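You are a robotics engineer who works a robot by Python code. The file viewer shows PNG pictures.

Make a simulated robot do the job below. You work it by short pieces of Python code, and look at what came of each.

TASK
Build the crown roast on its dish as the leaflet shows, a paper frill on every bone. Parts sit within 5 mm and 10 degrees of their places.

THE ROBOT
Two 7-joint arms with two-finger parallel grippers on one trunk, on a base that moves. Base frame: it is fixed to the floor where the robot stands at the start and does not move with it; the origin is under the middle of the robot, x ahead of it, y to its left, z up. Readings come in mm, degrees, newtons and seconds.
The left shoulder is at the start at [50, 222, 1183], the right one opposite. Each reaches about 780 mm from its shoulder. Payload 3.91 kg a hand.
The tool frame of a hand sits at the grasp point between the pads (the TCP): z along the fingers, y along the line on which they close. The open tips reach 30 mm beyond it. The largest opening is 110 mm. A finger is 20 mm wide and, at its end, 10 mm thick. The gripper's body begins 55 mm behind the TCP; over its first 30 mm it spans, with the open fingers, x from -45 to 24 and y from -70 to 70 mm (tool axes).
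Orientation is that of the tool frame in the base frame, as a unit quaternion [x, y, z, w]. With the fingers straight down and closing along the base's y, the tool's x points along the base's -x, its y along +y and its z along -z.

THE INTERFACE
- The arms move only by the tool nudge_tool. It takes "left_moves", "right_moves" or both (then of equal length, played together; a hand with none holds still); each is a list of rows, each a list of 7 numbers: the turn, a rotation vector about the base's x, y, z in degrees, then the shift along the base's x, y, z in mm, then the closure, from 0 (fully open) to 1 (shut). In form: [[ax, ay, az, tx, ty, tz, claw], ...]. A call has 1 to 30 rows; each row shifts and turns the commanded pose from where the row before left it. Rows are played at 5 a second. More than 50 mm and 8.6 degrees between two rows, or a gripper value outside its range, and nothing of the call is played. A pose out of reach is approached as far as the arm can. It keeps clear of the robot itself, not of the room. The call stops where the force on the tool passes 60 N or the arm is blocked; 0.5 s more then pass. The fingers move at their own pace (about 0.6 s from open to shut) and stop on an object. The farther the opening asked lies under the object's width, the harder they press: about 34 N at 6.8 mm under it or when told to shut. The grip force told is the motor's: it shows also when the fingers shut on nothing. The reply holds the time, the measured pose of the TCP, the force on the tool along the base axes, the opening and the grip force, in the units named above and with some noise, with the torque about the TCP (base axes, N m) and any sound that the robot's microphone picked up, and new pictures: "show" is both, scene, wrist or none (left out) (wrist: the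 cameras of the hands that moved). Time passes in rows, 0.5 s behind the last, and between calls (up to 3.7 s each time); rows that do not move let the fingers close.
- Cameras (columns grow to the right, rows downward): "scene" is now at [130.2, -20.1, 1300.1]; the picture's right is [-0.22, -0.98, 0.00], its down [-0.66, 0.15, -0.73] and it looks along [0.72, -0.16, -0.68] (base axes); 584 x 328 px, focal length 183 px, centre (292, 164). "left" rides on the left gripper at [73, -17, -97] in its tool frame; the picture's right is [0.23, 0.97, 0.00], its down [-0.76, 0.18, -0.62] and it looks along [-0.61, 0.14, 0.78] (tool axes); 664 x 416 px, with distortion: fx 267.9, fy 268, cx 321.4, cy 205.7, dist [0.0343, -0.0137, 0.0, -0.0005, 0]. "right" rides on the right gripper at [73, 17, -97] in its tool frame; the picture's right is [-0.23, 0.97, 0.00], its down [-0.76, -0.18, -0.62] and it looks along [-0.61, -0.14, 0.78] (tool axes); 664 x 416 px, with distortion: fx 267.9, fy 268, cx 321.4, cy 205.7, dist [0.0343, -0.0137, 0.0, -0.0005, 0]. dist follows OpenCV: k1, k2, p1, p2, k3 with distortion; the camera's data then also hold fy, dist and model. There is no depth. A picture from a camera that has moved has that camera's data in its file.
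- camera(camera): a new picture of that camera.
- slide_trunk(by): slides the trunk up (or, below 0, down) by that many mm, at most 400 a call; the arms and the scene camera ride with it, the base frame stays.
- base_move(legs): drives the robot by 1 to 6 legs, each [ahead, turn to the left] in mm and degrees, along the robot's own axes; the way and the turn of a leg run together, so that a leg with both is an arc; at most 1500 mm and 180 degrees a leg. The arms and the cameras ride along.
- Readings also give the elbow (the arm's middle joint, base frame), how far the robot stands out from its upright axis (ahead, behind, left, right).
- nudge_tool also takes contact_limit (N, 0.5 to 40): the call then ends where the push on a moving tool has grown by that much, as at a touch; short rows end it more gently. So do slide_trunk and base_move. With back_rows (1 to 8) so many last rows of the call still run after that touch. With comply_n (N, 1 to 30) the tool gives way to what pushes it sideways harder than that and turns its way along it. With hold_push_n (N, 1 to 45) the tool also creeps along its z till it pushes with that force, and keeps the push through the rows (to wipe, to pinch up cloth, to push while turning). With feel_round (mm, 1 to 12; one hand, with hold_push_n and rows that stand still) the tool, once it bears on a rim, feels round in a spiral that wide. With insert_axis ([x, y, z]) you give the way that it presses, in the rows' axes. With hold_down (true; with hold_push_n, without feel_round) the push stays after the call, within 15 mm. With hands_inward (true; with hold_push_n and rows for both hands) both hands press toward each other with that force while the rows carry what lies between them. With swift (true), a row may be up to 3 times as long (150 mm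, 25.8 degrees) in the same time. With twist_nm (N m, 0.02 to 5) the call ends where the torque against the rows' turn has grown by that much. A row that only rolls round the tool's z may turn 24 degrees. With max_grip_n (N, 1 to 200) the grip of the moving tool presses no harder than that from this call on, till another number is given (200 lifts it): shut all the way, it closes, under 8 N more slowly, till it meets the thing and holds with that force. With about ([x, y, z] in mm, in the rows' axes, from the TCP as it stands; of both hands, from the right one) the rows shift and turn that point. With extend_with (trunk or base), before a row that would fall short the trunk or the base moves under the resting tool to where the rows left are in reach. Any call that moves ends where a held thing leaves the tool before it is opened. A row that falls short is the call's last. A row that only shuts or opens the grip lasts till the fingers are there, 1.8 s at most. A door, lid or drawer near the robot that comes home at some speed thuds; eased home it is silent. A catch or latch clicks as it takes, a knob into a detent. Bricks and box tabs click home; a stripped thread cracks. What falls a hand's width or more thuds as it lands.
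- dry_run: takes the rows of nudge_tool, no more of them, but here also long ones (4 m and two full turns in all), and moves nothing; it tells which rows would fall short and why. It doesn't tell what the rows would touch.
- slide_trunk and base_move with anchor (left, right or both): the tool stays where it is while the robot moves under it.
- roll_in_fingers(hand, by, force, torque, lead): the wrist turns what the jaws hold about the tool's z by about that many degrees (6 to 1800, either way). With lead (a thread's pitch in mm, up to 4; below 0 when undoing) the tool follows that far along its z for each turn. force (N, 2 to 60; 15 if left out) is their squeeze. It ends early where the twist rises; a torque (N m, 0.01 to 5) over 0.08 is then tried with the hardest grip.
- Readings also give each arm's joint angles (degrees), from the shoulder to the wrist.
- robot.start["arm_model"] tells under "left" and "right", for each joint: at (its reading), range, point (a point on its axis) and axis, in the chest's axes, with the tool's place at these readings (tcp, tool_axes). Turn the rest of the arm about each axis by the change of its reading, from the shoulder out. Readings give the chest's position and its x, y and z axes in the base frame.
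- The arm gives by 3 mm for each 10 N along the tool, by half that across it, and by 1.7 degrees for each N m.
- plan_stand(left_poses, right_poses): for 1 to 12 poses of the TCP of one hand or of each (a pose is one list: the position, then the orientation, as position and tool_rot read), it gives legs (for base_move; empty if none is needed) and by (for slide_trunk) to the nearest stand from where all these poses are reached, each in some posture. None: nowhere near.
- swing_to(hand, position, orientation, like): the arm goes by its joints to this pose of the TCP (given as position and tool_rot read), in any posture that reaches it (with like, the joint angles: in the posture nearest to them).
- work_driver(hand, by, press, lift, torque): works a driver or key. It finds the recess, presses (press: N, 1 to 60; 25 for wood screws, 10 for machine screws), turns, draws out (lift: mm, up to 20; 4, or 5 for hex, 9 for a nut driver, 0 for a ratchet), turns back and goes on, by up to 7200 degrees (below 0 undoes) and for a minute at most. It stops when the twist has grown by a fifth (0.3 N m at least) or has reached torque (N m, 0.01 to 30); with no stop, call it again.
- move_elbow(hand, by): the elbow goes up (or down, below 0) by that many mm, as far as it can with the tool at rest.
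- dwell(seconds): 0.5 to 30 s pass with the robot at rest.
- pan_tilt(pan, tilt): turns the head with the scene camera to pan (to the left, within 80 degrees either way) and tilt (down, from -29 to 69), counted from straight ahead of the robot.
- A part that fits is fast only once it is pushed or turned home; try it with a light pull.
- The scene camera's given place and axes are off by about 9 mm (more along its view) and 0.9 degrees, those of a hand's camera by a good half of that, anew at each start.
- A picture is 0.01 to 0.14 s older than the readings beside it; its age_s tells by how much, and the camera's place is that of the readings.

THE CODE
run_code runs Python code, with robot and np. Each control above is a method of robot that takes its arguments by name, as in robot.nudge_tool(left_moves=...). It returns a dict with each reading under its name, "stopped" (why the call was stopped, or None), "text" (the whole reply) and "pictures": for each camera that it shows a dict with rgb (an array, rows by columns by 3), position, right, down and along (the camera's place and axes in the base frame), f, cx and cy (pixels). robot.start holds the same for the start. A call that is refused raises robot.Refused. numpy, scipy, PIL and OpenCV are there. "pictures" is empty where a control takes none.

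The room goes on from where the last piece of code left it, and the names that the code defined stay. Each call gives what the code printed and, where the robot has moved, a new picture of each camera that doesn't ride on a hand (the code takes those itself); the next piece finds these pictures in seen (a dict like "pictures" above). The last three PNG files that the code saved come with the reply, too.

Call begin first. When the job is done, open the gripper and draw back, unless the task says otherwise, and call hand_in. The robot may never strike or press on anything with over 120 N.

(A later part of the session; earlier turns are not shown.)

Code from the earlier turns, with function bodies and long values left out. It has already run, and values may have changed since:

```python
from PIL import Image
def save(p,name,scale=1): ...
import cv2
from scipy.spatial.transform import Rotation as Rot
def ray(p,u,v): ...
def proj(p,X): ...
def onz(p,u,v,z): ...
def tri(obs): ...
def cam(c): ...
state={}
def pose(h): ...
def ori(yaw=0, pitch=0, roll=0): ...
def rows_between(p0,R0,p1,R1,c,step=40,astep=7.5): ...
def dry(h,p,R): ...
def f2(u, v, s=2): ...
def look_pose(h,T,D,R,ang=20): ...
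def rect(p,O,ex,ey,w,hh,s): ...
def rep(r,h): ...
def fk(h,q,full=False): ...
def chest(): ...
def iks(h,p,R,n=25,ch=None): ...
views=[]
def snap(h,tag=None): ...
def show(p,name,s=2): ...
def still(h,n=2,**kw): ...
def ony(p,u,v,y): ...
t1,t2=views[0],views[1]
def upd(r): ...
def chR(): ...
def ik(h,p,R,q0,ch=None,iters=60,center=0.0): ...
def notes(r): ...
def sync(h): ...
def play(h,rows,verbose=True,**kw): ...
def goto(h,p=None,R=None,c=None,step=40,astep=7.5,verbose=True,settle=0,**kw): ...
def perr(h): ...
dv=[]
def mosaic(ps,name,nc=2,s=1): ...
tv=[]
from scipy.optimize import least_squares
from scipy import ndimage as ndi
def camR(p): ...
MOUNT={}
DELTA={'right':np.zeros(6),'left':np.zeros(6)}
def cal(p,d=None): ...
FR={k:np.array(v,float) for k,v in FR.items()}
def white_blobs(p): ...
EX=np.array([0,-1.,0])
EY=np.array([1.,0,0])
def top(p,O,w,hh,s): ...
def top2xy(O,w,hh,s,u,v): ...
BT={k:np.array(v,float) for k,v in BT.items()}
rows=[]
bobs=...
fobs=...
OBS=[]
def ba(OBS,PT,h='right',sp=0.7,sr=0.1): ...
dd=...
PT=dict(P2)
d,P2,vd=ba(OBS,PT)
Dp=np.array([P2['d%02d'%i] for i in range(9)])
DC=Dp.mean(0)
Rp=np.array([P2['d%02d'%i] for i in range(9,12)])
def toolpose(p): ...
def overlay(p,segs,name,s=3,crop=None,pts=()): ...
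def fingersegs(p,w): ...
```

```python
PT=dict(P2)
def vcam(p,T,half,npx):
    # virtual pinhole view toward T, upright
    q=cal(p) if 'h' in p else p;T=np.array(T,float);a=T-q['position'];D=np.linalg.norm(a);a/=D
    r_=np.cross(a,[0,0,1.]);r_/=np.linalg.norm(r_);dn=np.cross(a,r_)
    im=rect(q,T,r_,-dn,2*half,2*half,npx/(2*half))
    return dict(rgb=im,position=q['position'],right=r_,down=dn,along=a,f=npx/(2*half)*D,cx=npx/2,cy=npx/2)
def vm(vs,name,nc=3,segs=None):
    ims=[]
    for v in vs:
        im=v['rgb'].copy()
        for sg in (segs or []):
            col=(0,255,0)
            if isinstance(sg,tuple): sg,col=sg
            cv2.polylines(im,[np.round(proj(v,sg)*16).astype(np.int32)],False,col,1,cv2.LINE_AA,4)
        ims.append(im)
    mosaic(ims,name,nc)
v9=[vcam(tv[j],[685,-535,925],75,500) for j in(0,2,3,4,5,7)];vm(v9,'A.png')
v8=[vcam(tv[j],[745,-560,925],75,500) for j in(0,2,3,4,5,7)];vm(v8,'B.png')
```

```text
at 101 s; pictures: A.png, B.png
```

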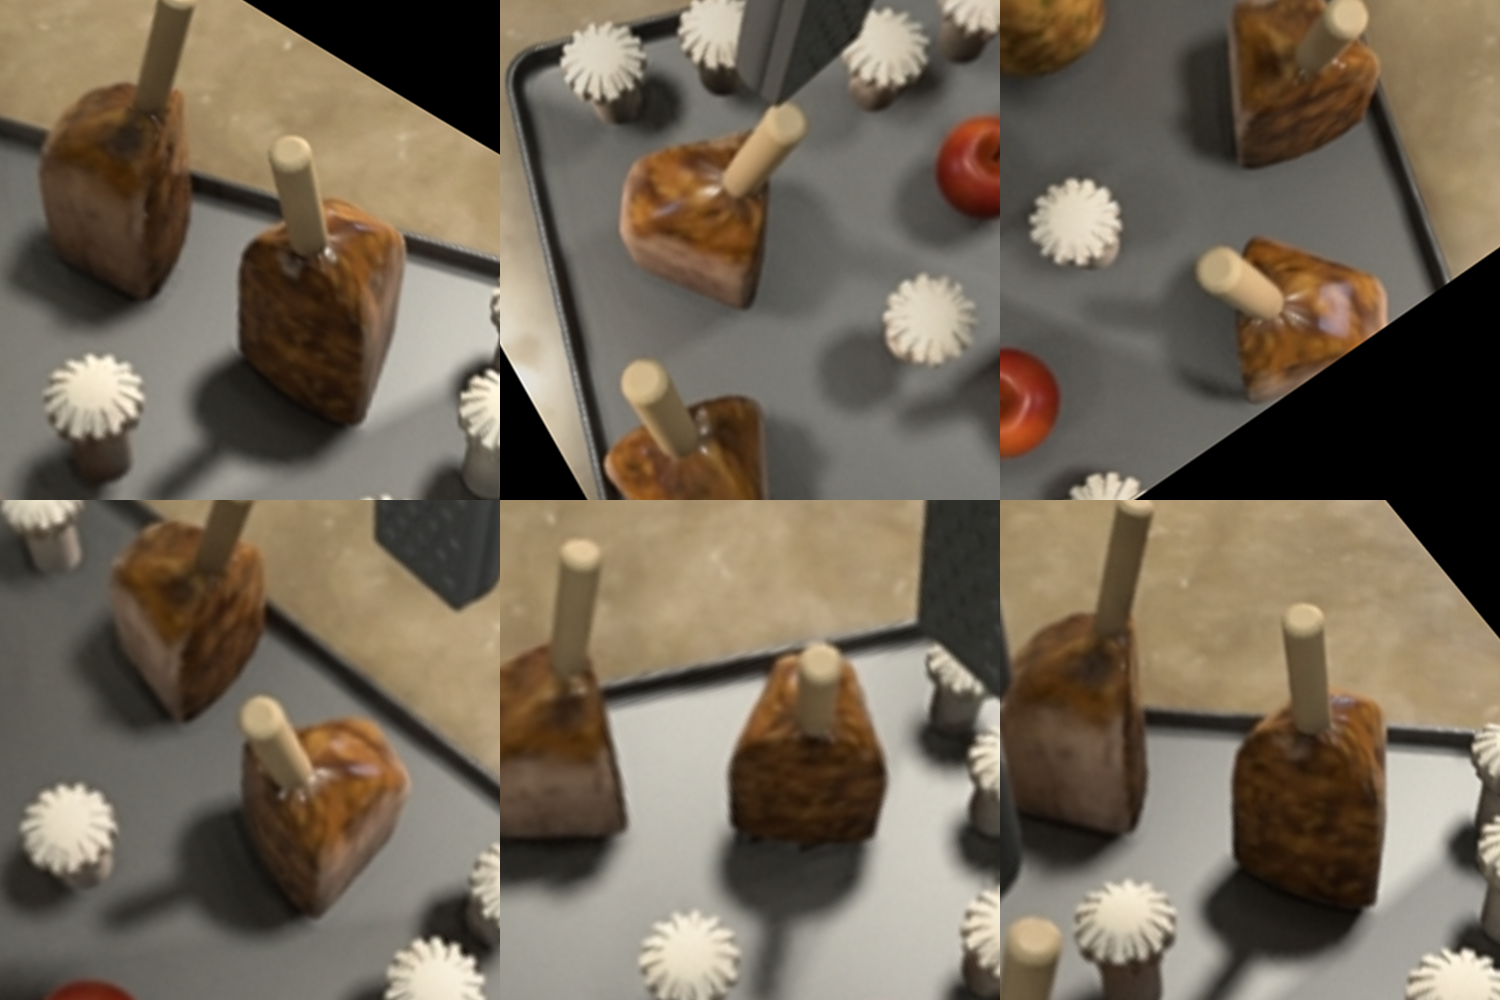

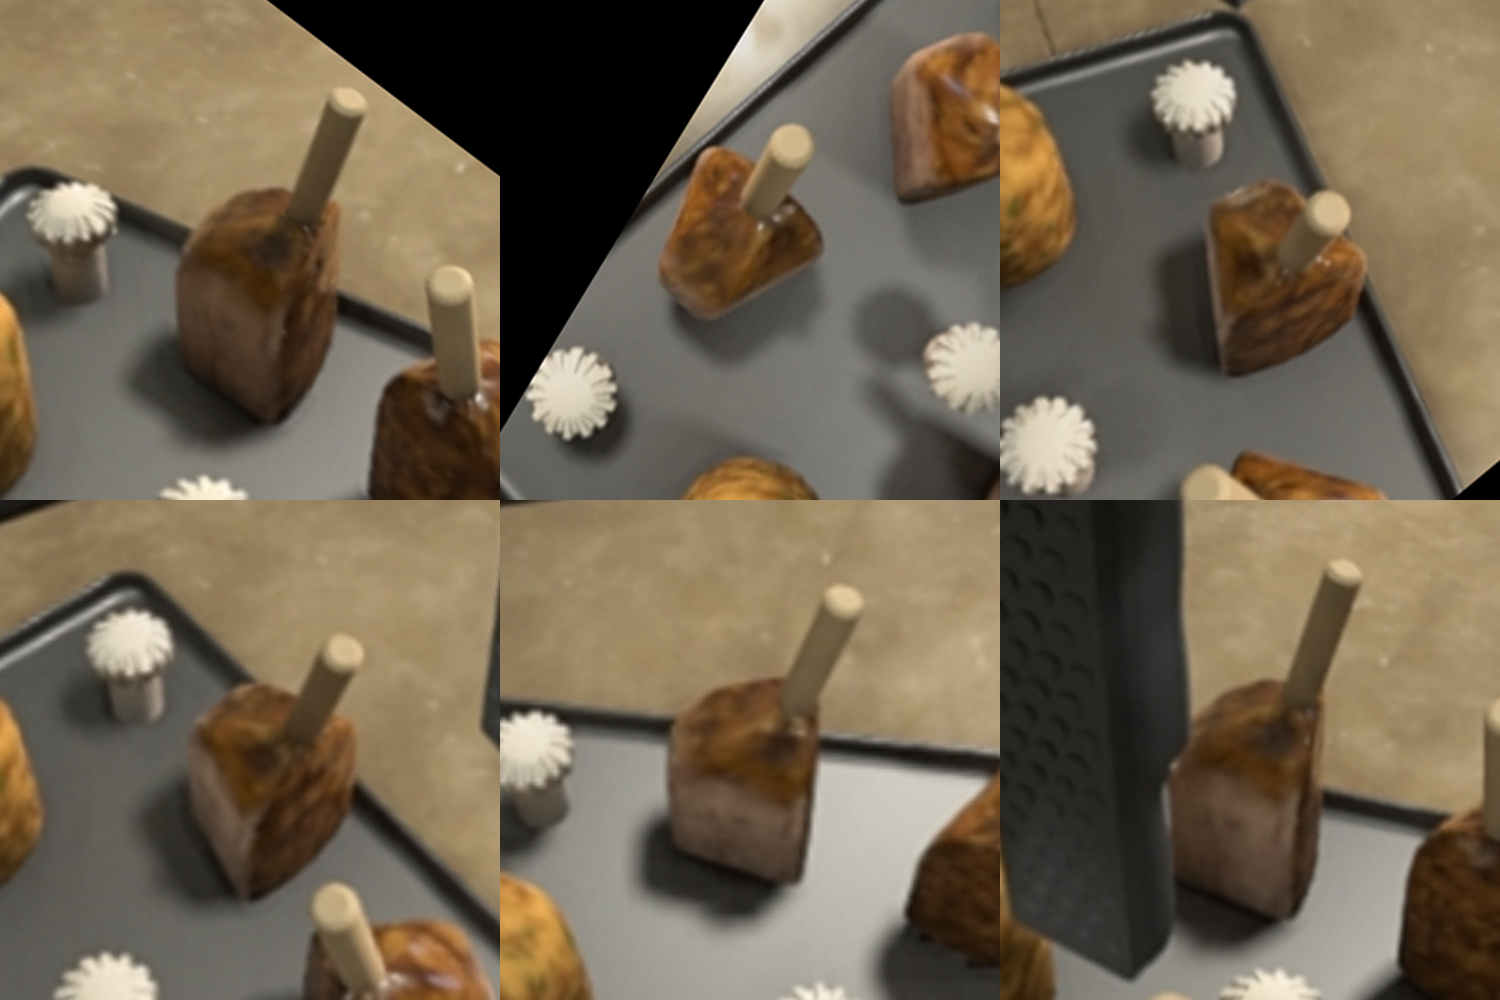

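```python
def T_(vs,*pp):
    return tri([(vs[i],u%500,v%500) for i,u,v in pp])
print('b9 cornerA(near -x)',T_(v9,(0,356,424),(3,315,914),(4,876,841),(5,1374,906)))
print('b9 cornerB',T_(v9,(0,240,345),(1,750,309),(2,1250,238),(4,734,838),(5,1234,866)))
print('b9 root',T_(v9,(0,309,245),(1,740,182),(2,1266,303),(3,294,773),(4,816,726),(5,1311,722)))
print('b9 tip',T_(v9,(0,290,151),(1,786,122),(2,1219,269),(3,261,716),(4,820,662),(5,1303,619)))
print('b8 cornerA',T_(v8,(0,273,422),(2,1231,374),(3,249,899),(4,798,884),(5,1293,918)))
print('b8 inner',T_(v8,(0,182,345),(4,674,843)))
print('b8 root',T_(v8,(0,302,213),(1,760,203),(2,1296,255),(3,303,730),(4,798,703),(5,1299,699)))
print('b8 tip',T_(v8,(0,347,101),(1,792,145),(2,1328,213),(3,343,653),(4,843,601),(5,1344,573)))
print('f9 bottom',T_(v8,(0,80,290),(2,1198,152),(3,137,708)))
```

```text
b9 cornerA(near -x) (array([ 644.1, -522.2,  870.2]), [0.5, 2.1, 2.2, 0.8])
b9 cornerB (array([ 692.8, -537. ,  869. ]), [3.2, 0.7, 8.4, 4.0, 2.5])
b9 root (array([ 666.7, -533.4,  937.6]), [0.7, 0.9, 0.7, 0.5, 2.0, 1.6])
b9 tip (array([ 670.3, -522.8,  984.8]), [0.9, 1.1, 0.2, 0.3, 0.3, 0.6])
b8 cornerA (array([ 727.2, -545.7,  870.1]), [0.9, 0.9, 0.9, 1.3, 1.2])
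b8 inner (array([ 769.7, -555.1,  871. ]), [1.3, 1.3])
b8 root (array([ 732.8, -568.8,  939.9]), [0.7, 1.9, 0.5, 0.9, 0.8, 0.7])
b8 tip (array([ 721.9, -570.9,  984.3]), [0.8, 0.9, 0.3, 0.3, 0.3, 0.8])
f9 bottom (array([ 818.5, -565.2,  863.7]), [0.3, 0.3, 0.6])
at 101 s; pictures: none, as the robot has not moved
```

```python
def meat(p):
    im=cv2.GaussianBlur(p['rgb'].astype(np.float32),(0,0),0.6)+4
    R_,G_,B_=im[...,0],im[...,1],im[...,2]
    rg=R_/G_
    s=np.clip((rg-1.20)/0.07,-1,1)
    apple=(rg>2.0)&(R_>110)
    s[apple]=0
    return s
HM=np.zeros((416,664),np.uint8)  # hand mask (open fingers), in flipped picture coordinates
cv2.fillPoly(HM,[np.array([(0,0),(664,0),(664,60),(596,90),(556,112),(500,192),(467,236),(452,236),(434,208),(472,112),(188,154),(243,242),(243,281),(220,284),(175,254),(100,176),(60,142),(0,60)])],1)
HM=HM[::-1,::-1].astype(bool)
allt=tv+views[:3]
for p in allt:
    p['meat']=meat(p);p['meat'][HM]=0
mosaic([np.repeat(((p['meat'][::-1,::-1]+1)*127).astype(np.uint8)[...,None],3,2) for p in allt[:6]],'A.png')
```

```text
at 101 s; pictures: A.png
```

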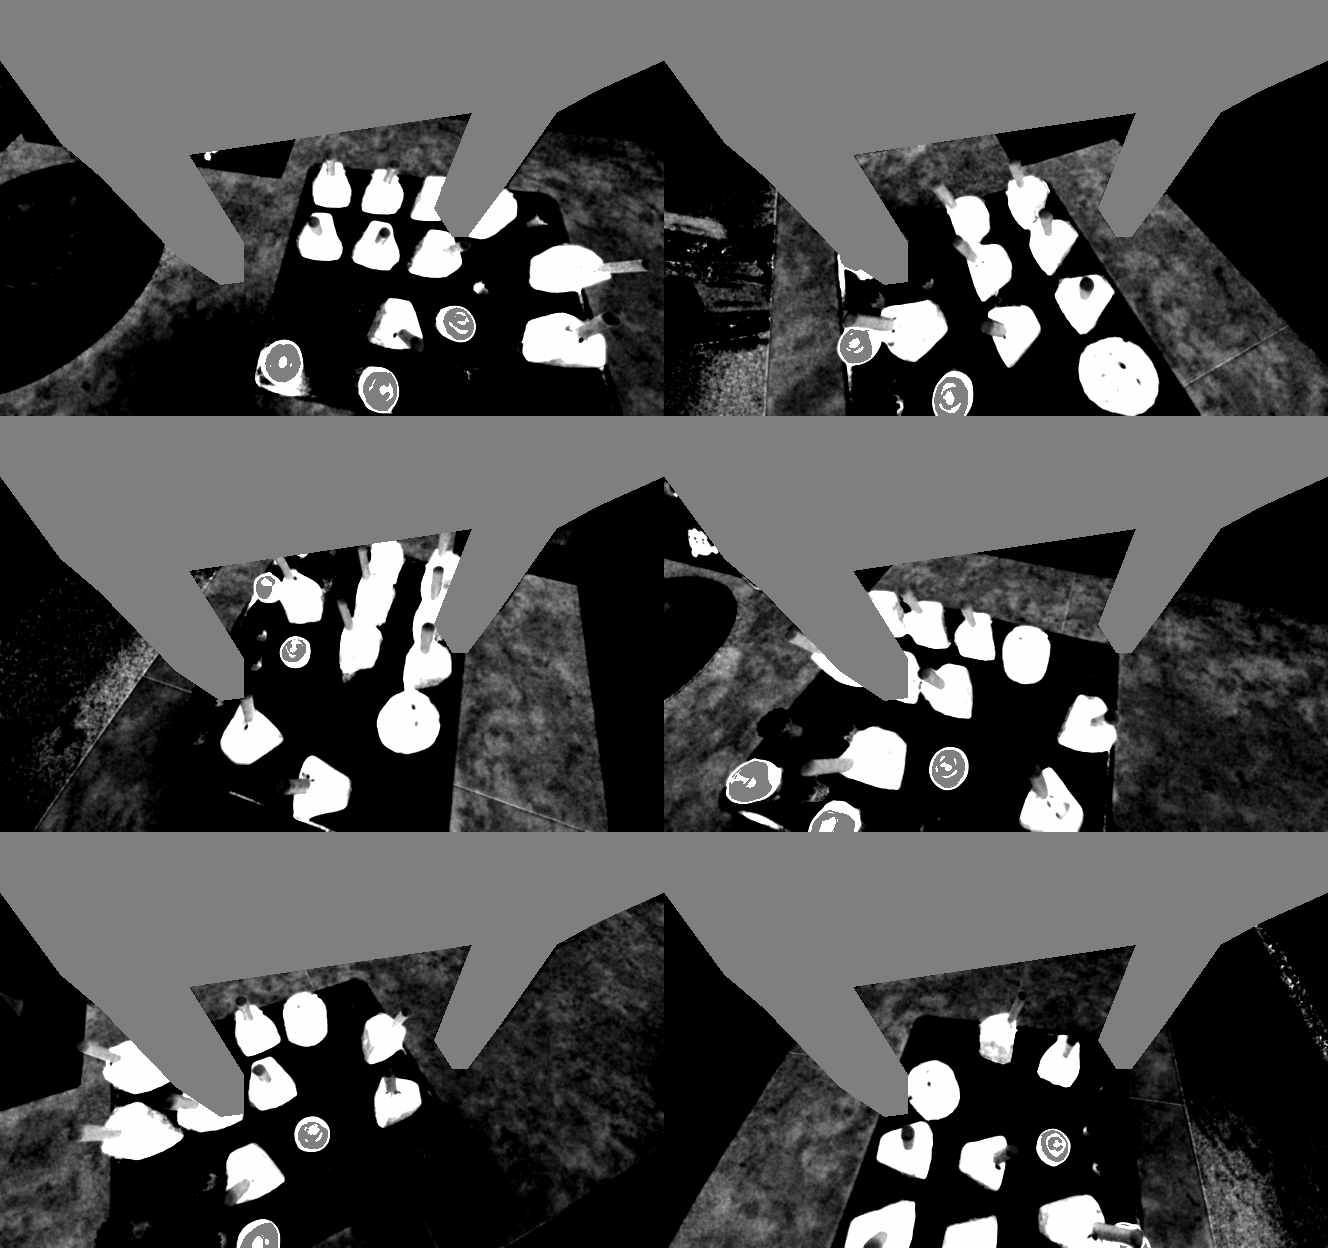

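```python
def sdf_of(m):
    big=cv2.resize(m.astype(np.float32),None,fx=3,fy=3,interpolation=cv2.INTER_LINEAR)>0.6
    big=ndi.binary_fill_holes(big)
    return (ndi.distance_transform_edt(~big)-ndi.distance_transform_edt(big))/3
vdev={id(v):e for v,e in vd}
for p in allt:
    p['sdf']=sdf_of(p['meat']);p['calv']=cal(p,DELTA['right']+vdev.get(id(p),0));p['hm']=ndi.binary_dilation(HM,iterations=3)
ZT=864.5
# chop frame: origin under the bone tip at the chop's sole, u outward
def chop_pts(sh):
    out=[]
    for z,(ui,wi,uo,wo,ub) in zip([0,sh[15],sh[16]],sh[:15].reshape(3,5)):
        out+=[[ui,wi,z],[ui,-wi,z],[uo,wo,z],[uo,-wo,z],[ub,wo*0.45,z],[ub,-wo*0.45,z],[uo-4,wo,z],[uo-4,-wo,z]]
    out+=[[sh[17],5,sh[18]],[sh[17],-5,sh[18]],[sh[17]-10,4,sh[18]-1],[sh[17]-10,-4,sh[18]-1]]
    return np.array(out)
sh0=np.array([-49,10,-10,24,-6, -50,10,-10,25,-5, -48,9,-10,22,-6, 20,55, -9,75.])
def sil_res(p,X,n=48):
    uv=proj(p['calv'],X).astype(np.float64);c=uv.mean(0)
    from scipy.spatial import ConvexHull
    H=ConvexHull(uv).equations
    th=np.linspace(0,2*np.pi,n,endpoint=False);D=np.stack([np.cos(th),np.sin(th)],1)
    num=-(H[:,:2]@c+H[:,2]);den=D@H[:,:2].T
    t=np.where(den>1e-9,num/np.maximum(den,1e-9),1e9).min(1)
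    B=c+D*t[:,None]
    return ndi.map_coordinates(p['sdf'],[(B[:,1]+0.5)*3-0.5,(B[:,0]+0.5)*3-0.5],order=1,mode='nearest'),B
def valid(p,B):
    ok=(B[:,0]>2)&(B[:,0]<661)&(B[:,1]>2)&(B[:,1]<413)
    Bi=np.clip(B,0,[663,415]).astype(int);return ok&~p['hm'][Bi[:,1],Bi[:,0]]
def chop_world(x,y,yaw,pts,z=None): return Rot.from_euler('z',yaw,degrees=True).apply(pts)+[x,y,ZT if z is None else z]
names=['b%d'%i for i in range(1,10)]
CH={k:np.array([*PT[k][:2],180.]) for k in names};CH['b8'][2]=191;CH['b9'][2]=71
sh=sh0.copy()
for it in range(3):
    msk={(k,j):valid(p,sil_res(p,chop_world(*CH[k],chop_pts(sh)))[1]) for k in names for j,p in enumerate(allt)}
    def res(x):
        s_=x[:19];pts=chop_pts(s_);r=[(s_-sh0)/4]
        for i,k in enumerate(names):
            c=x[19+3*i:22+3*i];r.append((c[:2]-PT[k][:2])/0.15)
            X=chop_world(*c,pts)
            for j,p in enumerate(allt):
                if msk[k,j].any(): r.append(sil_res(p,X)[0][msk[k,j]])
        return np.concatenate(r)
    s=least_squares(res,np.r_[sh,np.ravel([CH[k] for k in names])],loss='cauchy',f_scale=[2,1,0.7][it],diff_step=None,x_scale=1,max_nfev=15)
    sh=s.x[:19]
    for i,k in enumerate(names): CH[k]=s.x[19+3*i:22+3*i]
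    print(sh,np.median(abs(s.fun)));print({k:np.round(v,1).tolist() for k,v in CH.items()})
def hullsegs(p,X):
    uv=proj(p,X).astype(np.float32);i=cv2.convexHull(uv,returnPoints=False).ravel();return X[np.r_[i,i[0]]]
ims=[overlay(p,[hullsegs(cal(p),chop_world(*CH[k],chop_pts(sh))) for k in names],None,2,(160,120,640,416)) for p in(tv[0],tv[1],tv[5],tv[7])]
mosaic(ims,'A.png')
```

```text
[-46.4   7.1  -9.2  22.1  -6.5 -49.3   6.1  -7.8  24.6  -5.6 -46.2  11.
  -7.1  23.4  -3.9  16.1  54.6 -12.2  80.7] 0.7355830662571115
{'b1': [797.7, -280.4, 186.9], 'b2': [797.6, -349.8, 185.9], 'b3': [797.7, -420.1, 186.3], 'b4': [715.5, -279.9, 186.0], 'b5': [715.4, -345.6, 176.3], 'b6': [715.5, -417.5, 181.1], 'b7': [628.0, -375.7, 180.8], 'b8': [721.9, -570.8, 186.4], 'b9': [671.1, -522.6, 70.7]}
[-46.7   7.4  -9.3  22.2  -6.5 -49.6   6.1  -7.8  24.7  -5.6 -46.3  11.
  -7.1  23.4  -4.   16.2  54.5 -12.   81. ] 0.7206025058239902
{'b1': [797.8, -280.2, 186.9], 'b2': [797.7, -349.8, 185.7], 'b3': [797.8, -420.0, 186.2], 'b4': [715.5, -279.8, 185.8], 'b5': [715.4, -345.6, 176.4], 'b6': [715.5, -417.4, 181.1], 'b7': [628.0, -375.6, 180.7], 'b8': [721.9, -570.8, 186.2], 'b9': [671.1, -522.5, 71.1]}
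[-46.8   7.5  -9.4  22.3  -6.6 -49.7   6.   -7.8  24.8  -5.7 -46.3  10.9
  -7.1  23.4  -4.1  16.5  54.5 -11.9  81.1] 0.7156447526079338
{'b1': [797.8, -280.2, 186.9], 'b2': [797.6, -349.7, 185.6], 'b3': [797.8, -420.0, 186.1], 'b4': [715.4, -279.8, 185.8], 'b5': [715.3, -345.6, 176.4], 'b6': [715.5, -417.3, 180.9], 'b7': [627.9, -375.5, 180.7], 'b8': [721.9, -570.7, 186.2], 'b9': [671.1, -522.4, 71.3]}
at 101 s; pictures: A.png
```

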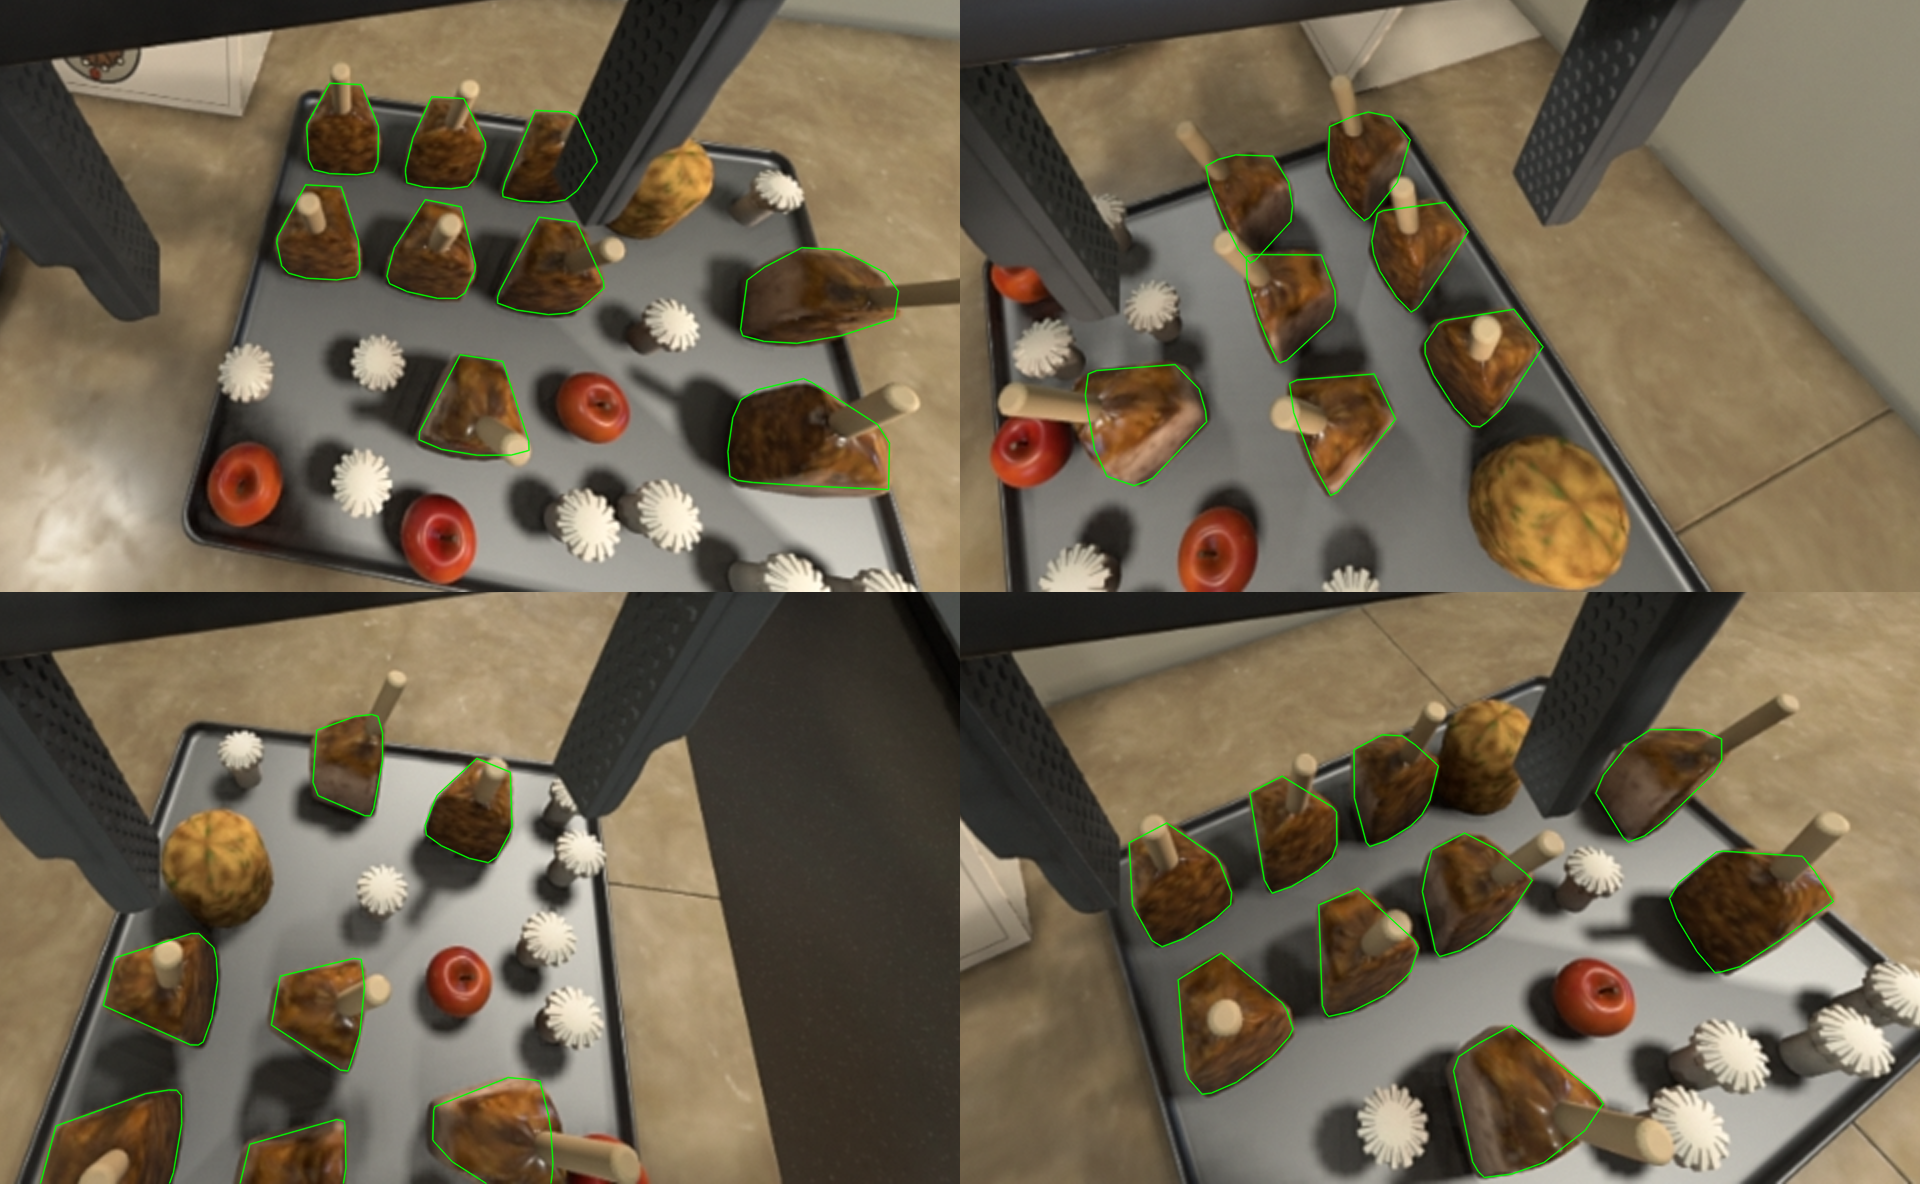

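```python
def revol(prof,n=32):
    th=np.linspace(0,2*np.pi,n,endpoint=False)
    return np.array([[r*np.cos(t),r*np.sin(t),z] for r,z in prof for t in th])
def stuff_pts(x): return revol([(x[2]-2,0),(x[2],5),(x[2],x[3]),(x[2]*0.87,x[3]+0.5*(x[4]-x[3])),(x[2]*0.5,x[3]+0.87*(x[4]-x[3])),(1,x[4])])+[x[0],x[1],ZT]
def fit_sil(fn,x0,views_,key='sdf',fs=1.0):
    vs=[{**p,'sdf':p[key]} for p in views_];x=np.array(x0,float)
    for it in range(2):
        ms=[valid(p,sil_res(p,fn(x))[1]) for p in vs]
        s=least_squares(lambda x:np.concatenate([sil_res(p,fn(x))[0][m] for p,m in zip(vs,ms)]),x,loss='cauchy',f_scale=[3,fs][it]);x=s.x
    return x,np.median(abs(s.fun))
ST,e=fit_sil(stuff_pts,[822,-490,27,48,70],allt);print(ST,e)
for p in allt:
    im=p['rgb'].astype(np.float32)+4
    p['asdf']=sdf_of(np.clip(((im[...,0]-im[...,1]*1.5)-22)/20,-1,1)+0.6)
def apple_pts(x):
    a=np.radians(np.linspace(-75,75,11));return revol(list(zip(x[3]*np.cos(a),x[4]*np.sin(a))),24)+x[:3]
AP={}
for k,c in dict(a1=[604,-266],a2=[597,-366],a3=[668,-445]).items():
    AP[k],e=fit_sil(apple_pts,[*c,882,19,17],allt,'asdf');print(k,AP[k],e)
ims=[overlay(p,[hullsegs(cal(p),X) for X in [stuff_pts(ST)]+[apple_pts(a) for a in AP.values()]],None,2,(160,120,640,416)) for p in(tv[0],tv[2],tv[3],tv[6])]
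mosaic(ims,'A.png')
```

```text
[ 812.6 -486.    27.9   51.1   68.3] 0.5766609909590067
a1 [ 602.2 -264.5  885.    17.8   18.4] 0.6196902926797883
a2 [ 594.5 -364.2  884.7   17.6   18. ] 0.5189933459729825
a3 [ 667.5 -443.6  885.5   17.4   15.9] 0.454830702995478
at 101 s; pictures: A.png
```

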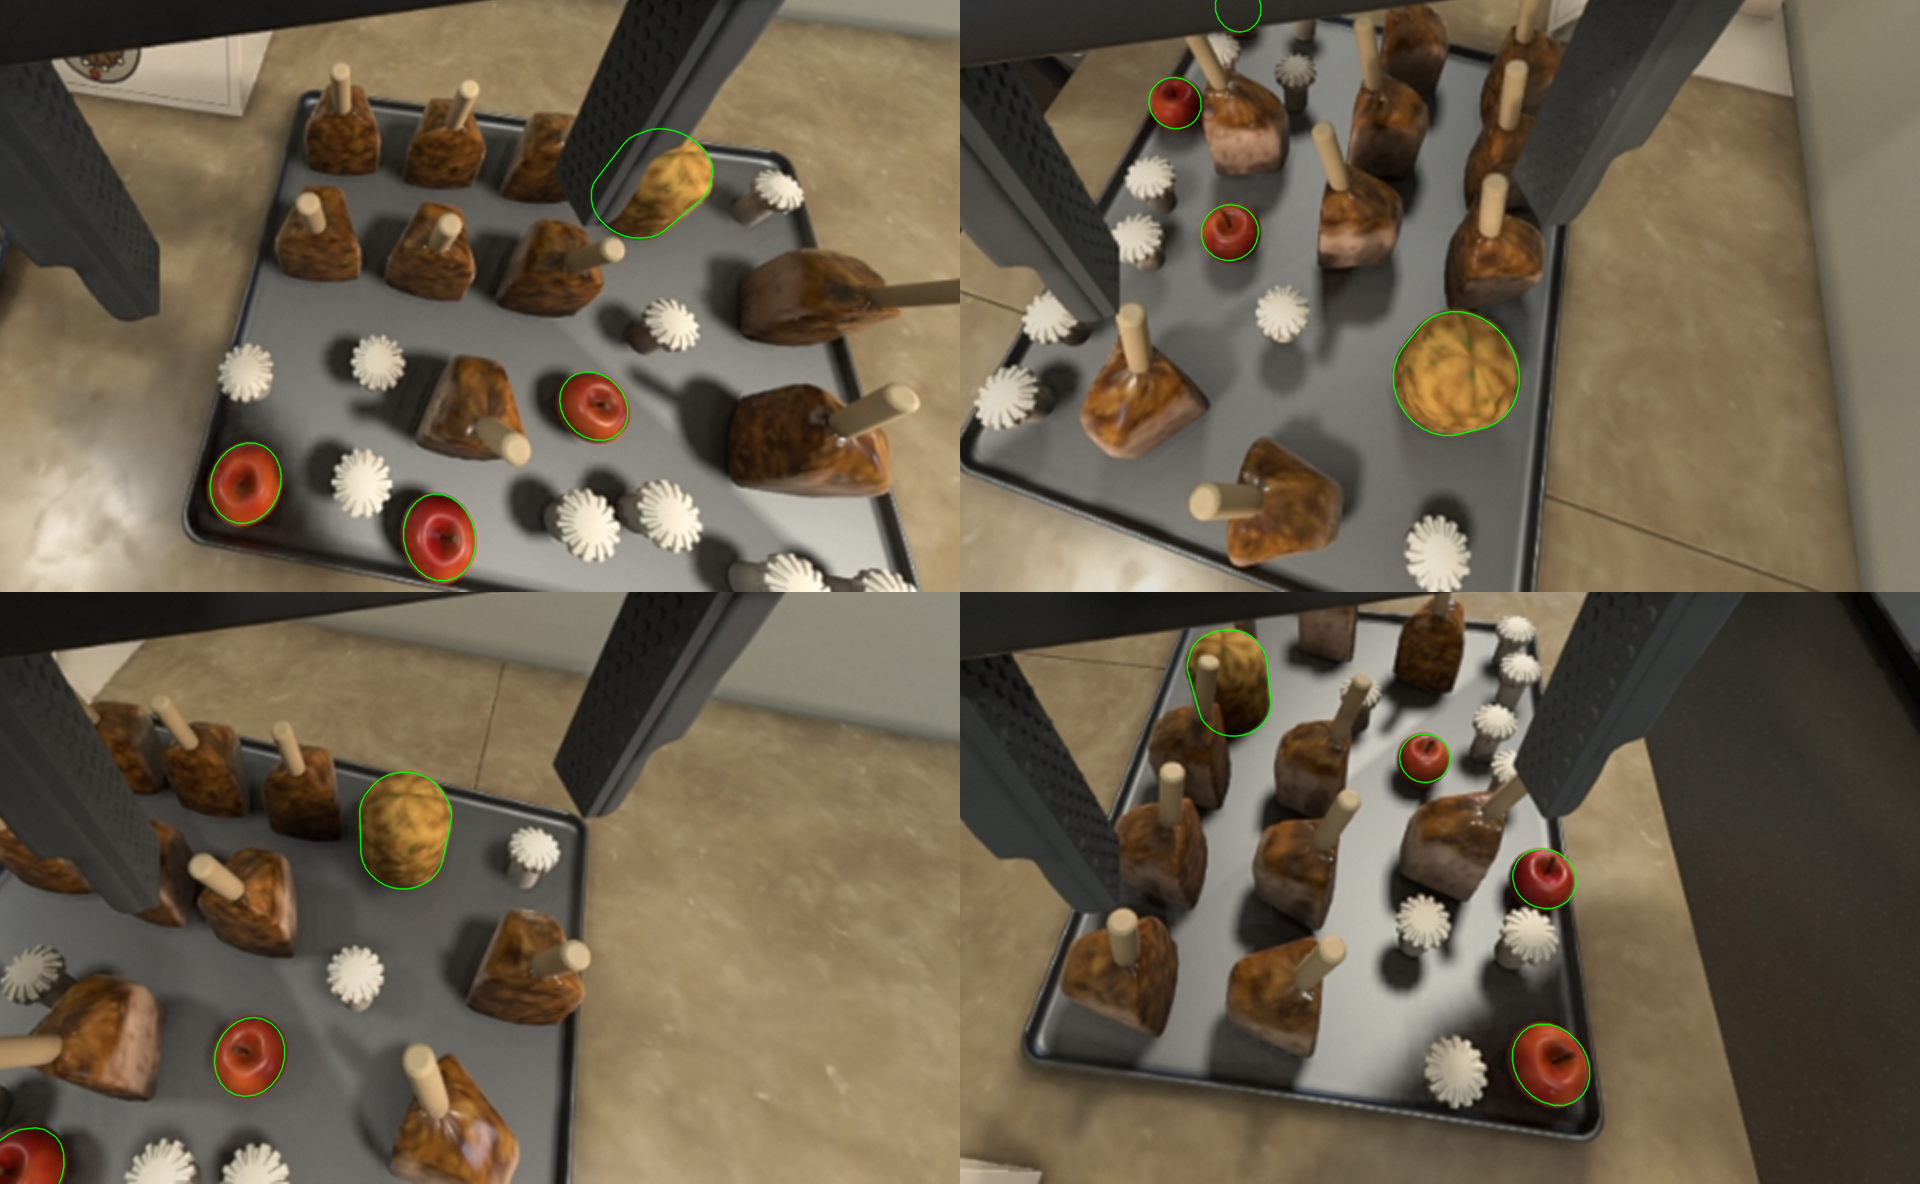

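```python
r=goto('right',[660,-60,1060],ori(0,0),c=0.5,settle=2)
Rl=ori(-70,62);pl=[560,170,1150]
print(state['left_joint angles'])
for o in iks('left',pl,Rl,12): print(o)
print(ik('left',pl,Rl,state['left_joint angles']))
print(dry('left',pl,Rl))
```

```text
right t 103.4 pos [658.4, -58.5, 1061.7] q [0.003, 1.0, 0.002, 0.002] F [0.2, -0.7, 0.2] w 55.4 g 0.0 stop None
[110.9, 73.1, -78.5, 121.7, -67.1, 112.9, -155.9]
(array([100.6,  47.4, -92.9, 103.2, -33.7,  49.3, 122.7]), np.float64(40.7528883761527), array([ 244.5,  455.6, 1220.6]))
(array([ 61.4,  33.5, -39. , 103.3, 108.9, -76.2, -34.5]), np.float64(38.820529644216236), array([ 283.8,  417.1, 1073.3]))
(array([ 137.3,   31.3, -144.4,  103.3, -156.1,  -46.2, -102.7]), np.float64(2.6021873547975076), array([ 249. ,  390.1, 1362.3]))
(array([  50.3,   13.7,  -15.8,  103.3,  -89. ,   98.8, -172. ]), np.float64(201.99942628964638), np.float64(0.0), array([ 326. ,  339.2, 1011.1]))
left hand would fall short: row 5, 6, 7, 8 (row 5: joint 6, 7 at its end (1 is at the shoulder); short by 28.0 mm and 8.0 degrees; another posture of the arm reaches the last pose; with extend_with the robot looks for a place from which the rows are in reach)
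at 103 s; pictures: scene
```

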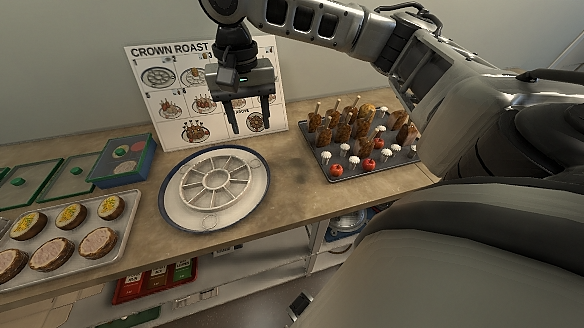

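```python
pl=[500,230,1180];Rl=ori(-62,55)
q,e,m,el=ik('left',pl,Rl,[100.6,47.4,-92.9,103.2,-33.7,49.3,122.7],iters=60,center=0.2);print(q,e,m,el)
def swing(h,p,R,q):
    r=upd(robot.swing_to(hand=h,position=list(map(float,p)),orientation=list(map(float,R.as_quat())),like=list(map(float,q))));notes(r);rep(r,h);print(r[h+'_joint angles']);sync(h);return r
swing('left',pl,Rl,q)
r=goto('left',[600,130,1130],ori(-72,65),settle=2)
g1=snap('left');show(g1,'A.png')
r=goto('right',[660,-60,1060],ori(-70,0),settle=2)
g2=snap('left');show(g2,'B.png')
```

```text
[109.6  62.5 -92.5 112.5 -40.2  56.9 135.6] 7.488139498106957e-14 31.534930917197386 [ 163.4  471.3 1233.1]
left t 109.6 pos [499.7, 230.2, 1179.7] q [0.457, 0.76, -0.238, 0.396] F [0.1, 0.2, -0.7] w 110.3 g 0.0 stop None
[108.5, 62.5, -91.0, 112.4, -40.8, 57.4, 136.3]
left t 111.6 pos [600.6, 128.8, 1130.0] q [0.496, 0.681, -0.317, 0.435] F [-0.2, -0.2, 0.4] w 110.3 g 0.0 stop None
right t 114.0 pos [660.7, -58.4, 1059.7] q [0.576, 0.817, 0.0, 0.001] F [0.4, -0.8, -0.2] w 55.4 g 0.1 stop None
at 114 s; pictures: scene, A.png, B.png
```

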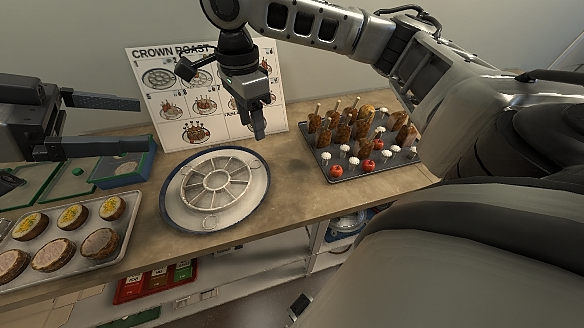

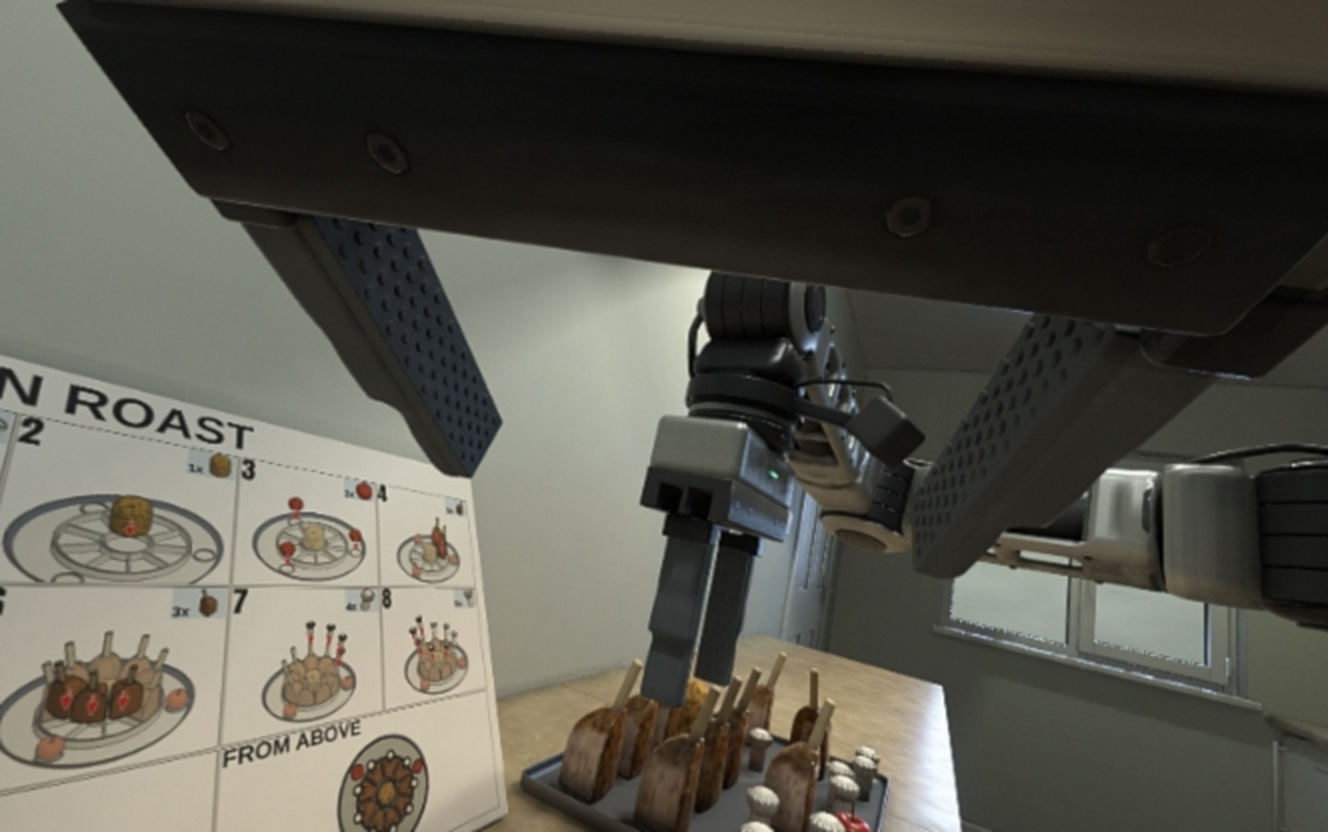

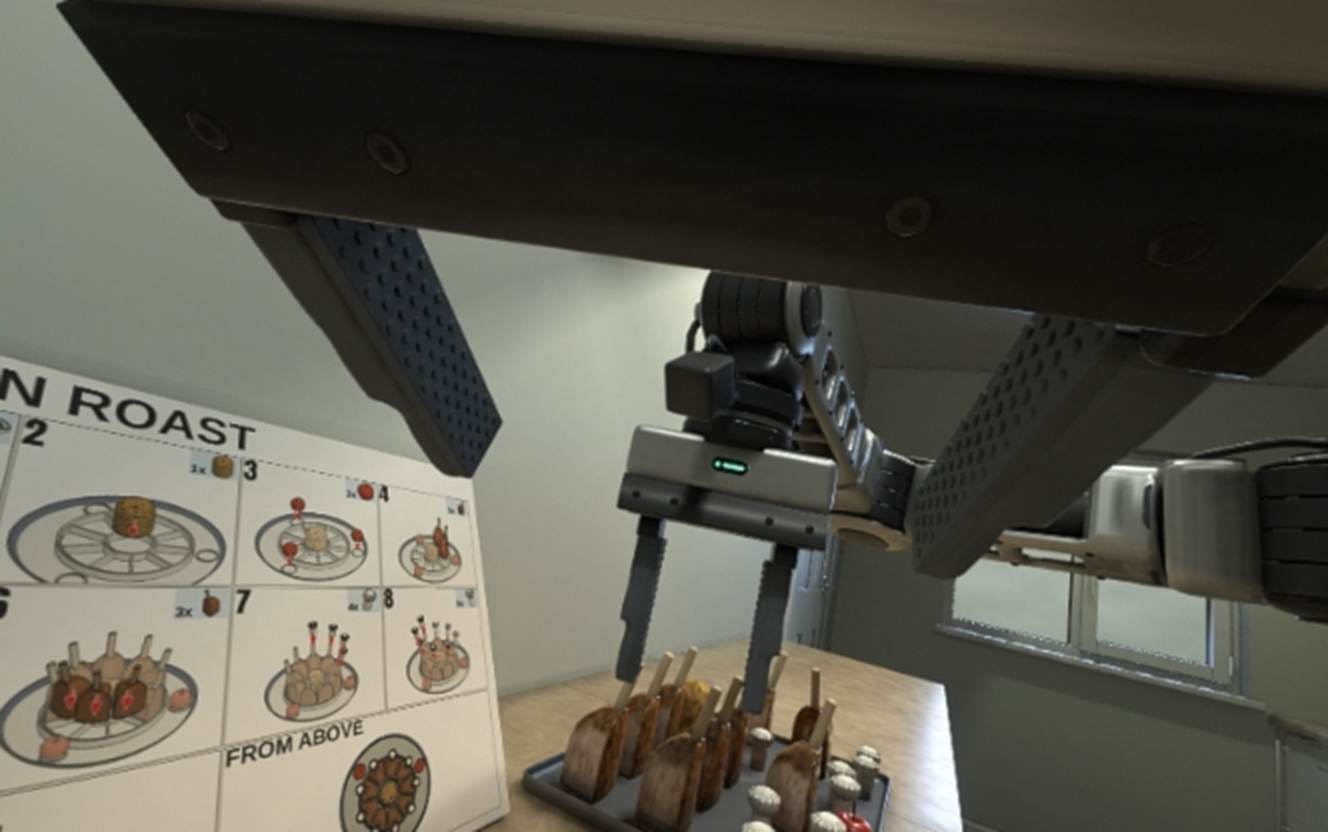

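```python
Rl=ori(-68,42);pl=look_pose('left',[667,62,915],390,Rl,24);print(pl)
r=goto('left',pl,Rl,settle=2);print(r['left_joint angles'],r['left_elbow'])
g=snap('left');show(g,'A.png')
def box_d(P,lo,hi):
    c=(np.array(lo)+hi)/2;e=(np.array(hi)-lo)/2;q=np.abs(P-c)-e
    return np.linalg.norm(np.maximum(q,0),axis=1)+np.minimum(q.max(1),0)
def grip_clear(p,R,w,P,w2=None):
    Q=R.inv().apply(P-p);Qa=Q.copy();Qa[:,1]=np.abs(Qa[:,1]);w2=w if w2 is None else w2
    d=[box_d(Qa,[-10,w2/2,0],[10,w/2+10,30]),box_d(Qa,[-13,w2/2,-55],[13,w/2+15,0]),box_d(Q,[-45,-70,-105],[24,70,-55]),box_d(Q,[-45,-45,-230],[45,45,-105]),box_d(Q,[45,-8,-145],[108,45,-88])]
    return np.array([x.min() for x in d])
def surf(pts,step=4):
    from scipy.spatial import ConvexHull
    H=ConvexHull(pts);out=[]
    for s_ in H.simplices:
        a,b,c=pts[s_];n=int(max(np.linalg.norm(a-b),np.linalg.norm(a-c),np.linalg.norm(b-c))/step)+1
        for i in range(n+1):
            for j in range(n+1-i): out.append(a+(b-a)*i/n+(c-a)*j/n)
    out=np.array(out);_,i=np.unique(np.round(out/3),axis=0,return_index=True);return out[i]
LEAN=14.;HT=119.8
BAX=np.array([np.sin(np.radians(LEAN)),0,np.cos(np.radians(LEAN))])
RB=Rot.from_euler('y',LEAN,degrees=True)
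bone_pts=RB.apply(revol([(5.5,-z) for z in np.arange(0,50,3.)],12))+[0,0,HT]
CHOP_S=np.vstack([surf(chop_pts(sh)*[1,1.04,1]),bone_pts])
FRILL_S=revol([(9.5,z) for z in np.arange(0,28,3.)]+[(12,28),(15,31),(15.5,35),(14,39),(10,42),(5,42)],20)
world={}
for k in names: world[k]=chop_world(*CH[k],CHOP_S)
for i in range(1,10): world['f%d'%i]=FRILL_S+[*PT['f%d'%i][:2],ZT]
for k,a in AP.items(): world[k]=apple_pts(np.r_[a[:2],883,18.5,18.5])
world['st']=surf(stuff_pts(ST))
print([onz(cal(tv[0]),*f2(u,v,1),874) for u,v in[(255,385),(314,167),(553,196)]],onz(cal(tv[4]),*f2(468,325,1),874))
def others(*ex): return np.vstack([v for k,v in world.items() if k not in ex])
def path_clear(p,R,w,P,up=None,L=110,w2=None):
    up=-R.apply([0,0,1.]) if up is None else np.array(up,float)
    P=P[np.linalg.norm(P[:,:2]-p[:2],axis=1)<220]
    if len(P)==0: return np.ones(5)*99
    return np.min([grip_clear(p+up*t,R,w,P,w2 if t==0 else None) for t in np.arange(0,L,12.)],0)
for yaw in range(-90,181,15):
    R=ori(yaw,0);p=np.array([*ST[:2],920]);print(yaw,path_clear(p,R,72,others('st')),ik('right',p,R,state['right_joint angles'])[1:3])
```

```text
[ 558.6  272.1 1049.6]
left t 115.6 pos [553.7, 272.8, 1048.7] q [0.521, 0.774, -0.201, 0.299] F [-0.2, 0.1, 0.0] w 110.3 g 0.0 stop None
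[96.9, 51.2, -98.6, 95.7, -50.2, 61.1, 119.9] [227.9, 460.1, 1205.5]
[array([ 577.3, -240.8,  874. ]), array([ 866. , -241.1,  874. ]), array([ 871.3, -601.3,  874. ])] [ 579.1 -597.8  874. ]
-90 [35.3 35.8 36.5 43.3 22.4] (np.float64(1.7090139403002848e-05), np.float64(35.36703989763754))
-75 [34.5 33.4 33.3 43.7 22.4] (np.float64(4.346583508996289e-05), np.float64(35.36911764035575))
-60 [25.7 22.8 33.9 42.3 22.4] (np.float64(0.0003445432502889753), np.float64(35.364030036242355))
-45 [14.2 10.4 25.9 40.2 22.4] (np.float64(4.044847930257244e-05), np.float64(35.35618621757769))
-30 [ 4.3  1.1 14.1 39.9 23.1] (np.float64(0.001191620105730268), np.float64(35.34624345358418))
-15 [-2.  -2.8  0.  41.6 22.4] (np.float64(0.0005622607943197178), np.float64(35.33806724779086))
0 [-4.4 -3.9 -9.3 43.3 29.8] (np.float64(0.00024198075236520614), np.float64(35.3324696103457))
15 [-3.9 -3.1 -7.9 43.7 40.8] (np.float64(6.248020995651121e-05), np.float64(35.32893786626266))
30 [  6.8   3.9 -10.   42.3  29.7] (np.float64(3.4682875355338546e-05), np.float64(35.32023408949337))
45 [16.5 13.6 -9.8 40.2 25. ] (np.float64(2.1758468111452782e-05), np.float64(35.31249602897243))
60 [26.3 23.6 -0.7 39.9 23.3] (np.float64(0.0010078384416114018), np.float64(35.30633574491809))
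75 [34.3 31.8  9.4 41.6 27.3] (np.float64(0.000614357358458545), np.float64(35.3013612632694))
90 [35.3 35.8 15.5 43.3 46.2] (np.float64(0.00036063782483211686), np.float64(35.29742180356354))
105 [34.5 33.4 16.8 43.7 63.3] (np.float64(0.00019808688179048288), np.float64(35.29430774770634))
120 [25.7 22.8 13.  42.3 75.9] (np.float64(331.7414627048379), np.float64(0.0))
135 [14.2 10.4  5.2 40.2 90.6] (np.float64(253.30131247899047), np.float64(0.0))
150 [ 4.3  1.1 -5.1 39.9 97.2] (np.float64(174.8724511945389), np.float64(0.0))
165 [ -2.   -2.8 -10.5  41.6  89.9] (np.float64(96.45937850767267), np.float64(0.0))
180 [-4.4 -3.9 -9.3 43.3 81.3] (np.float64(18.6710845458703), np.float64(0.0))
at 116 s; pictures: scene, A.png
```

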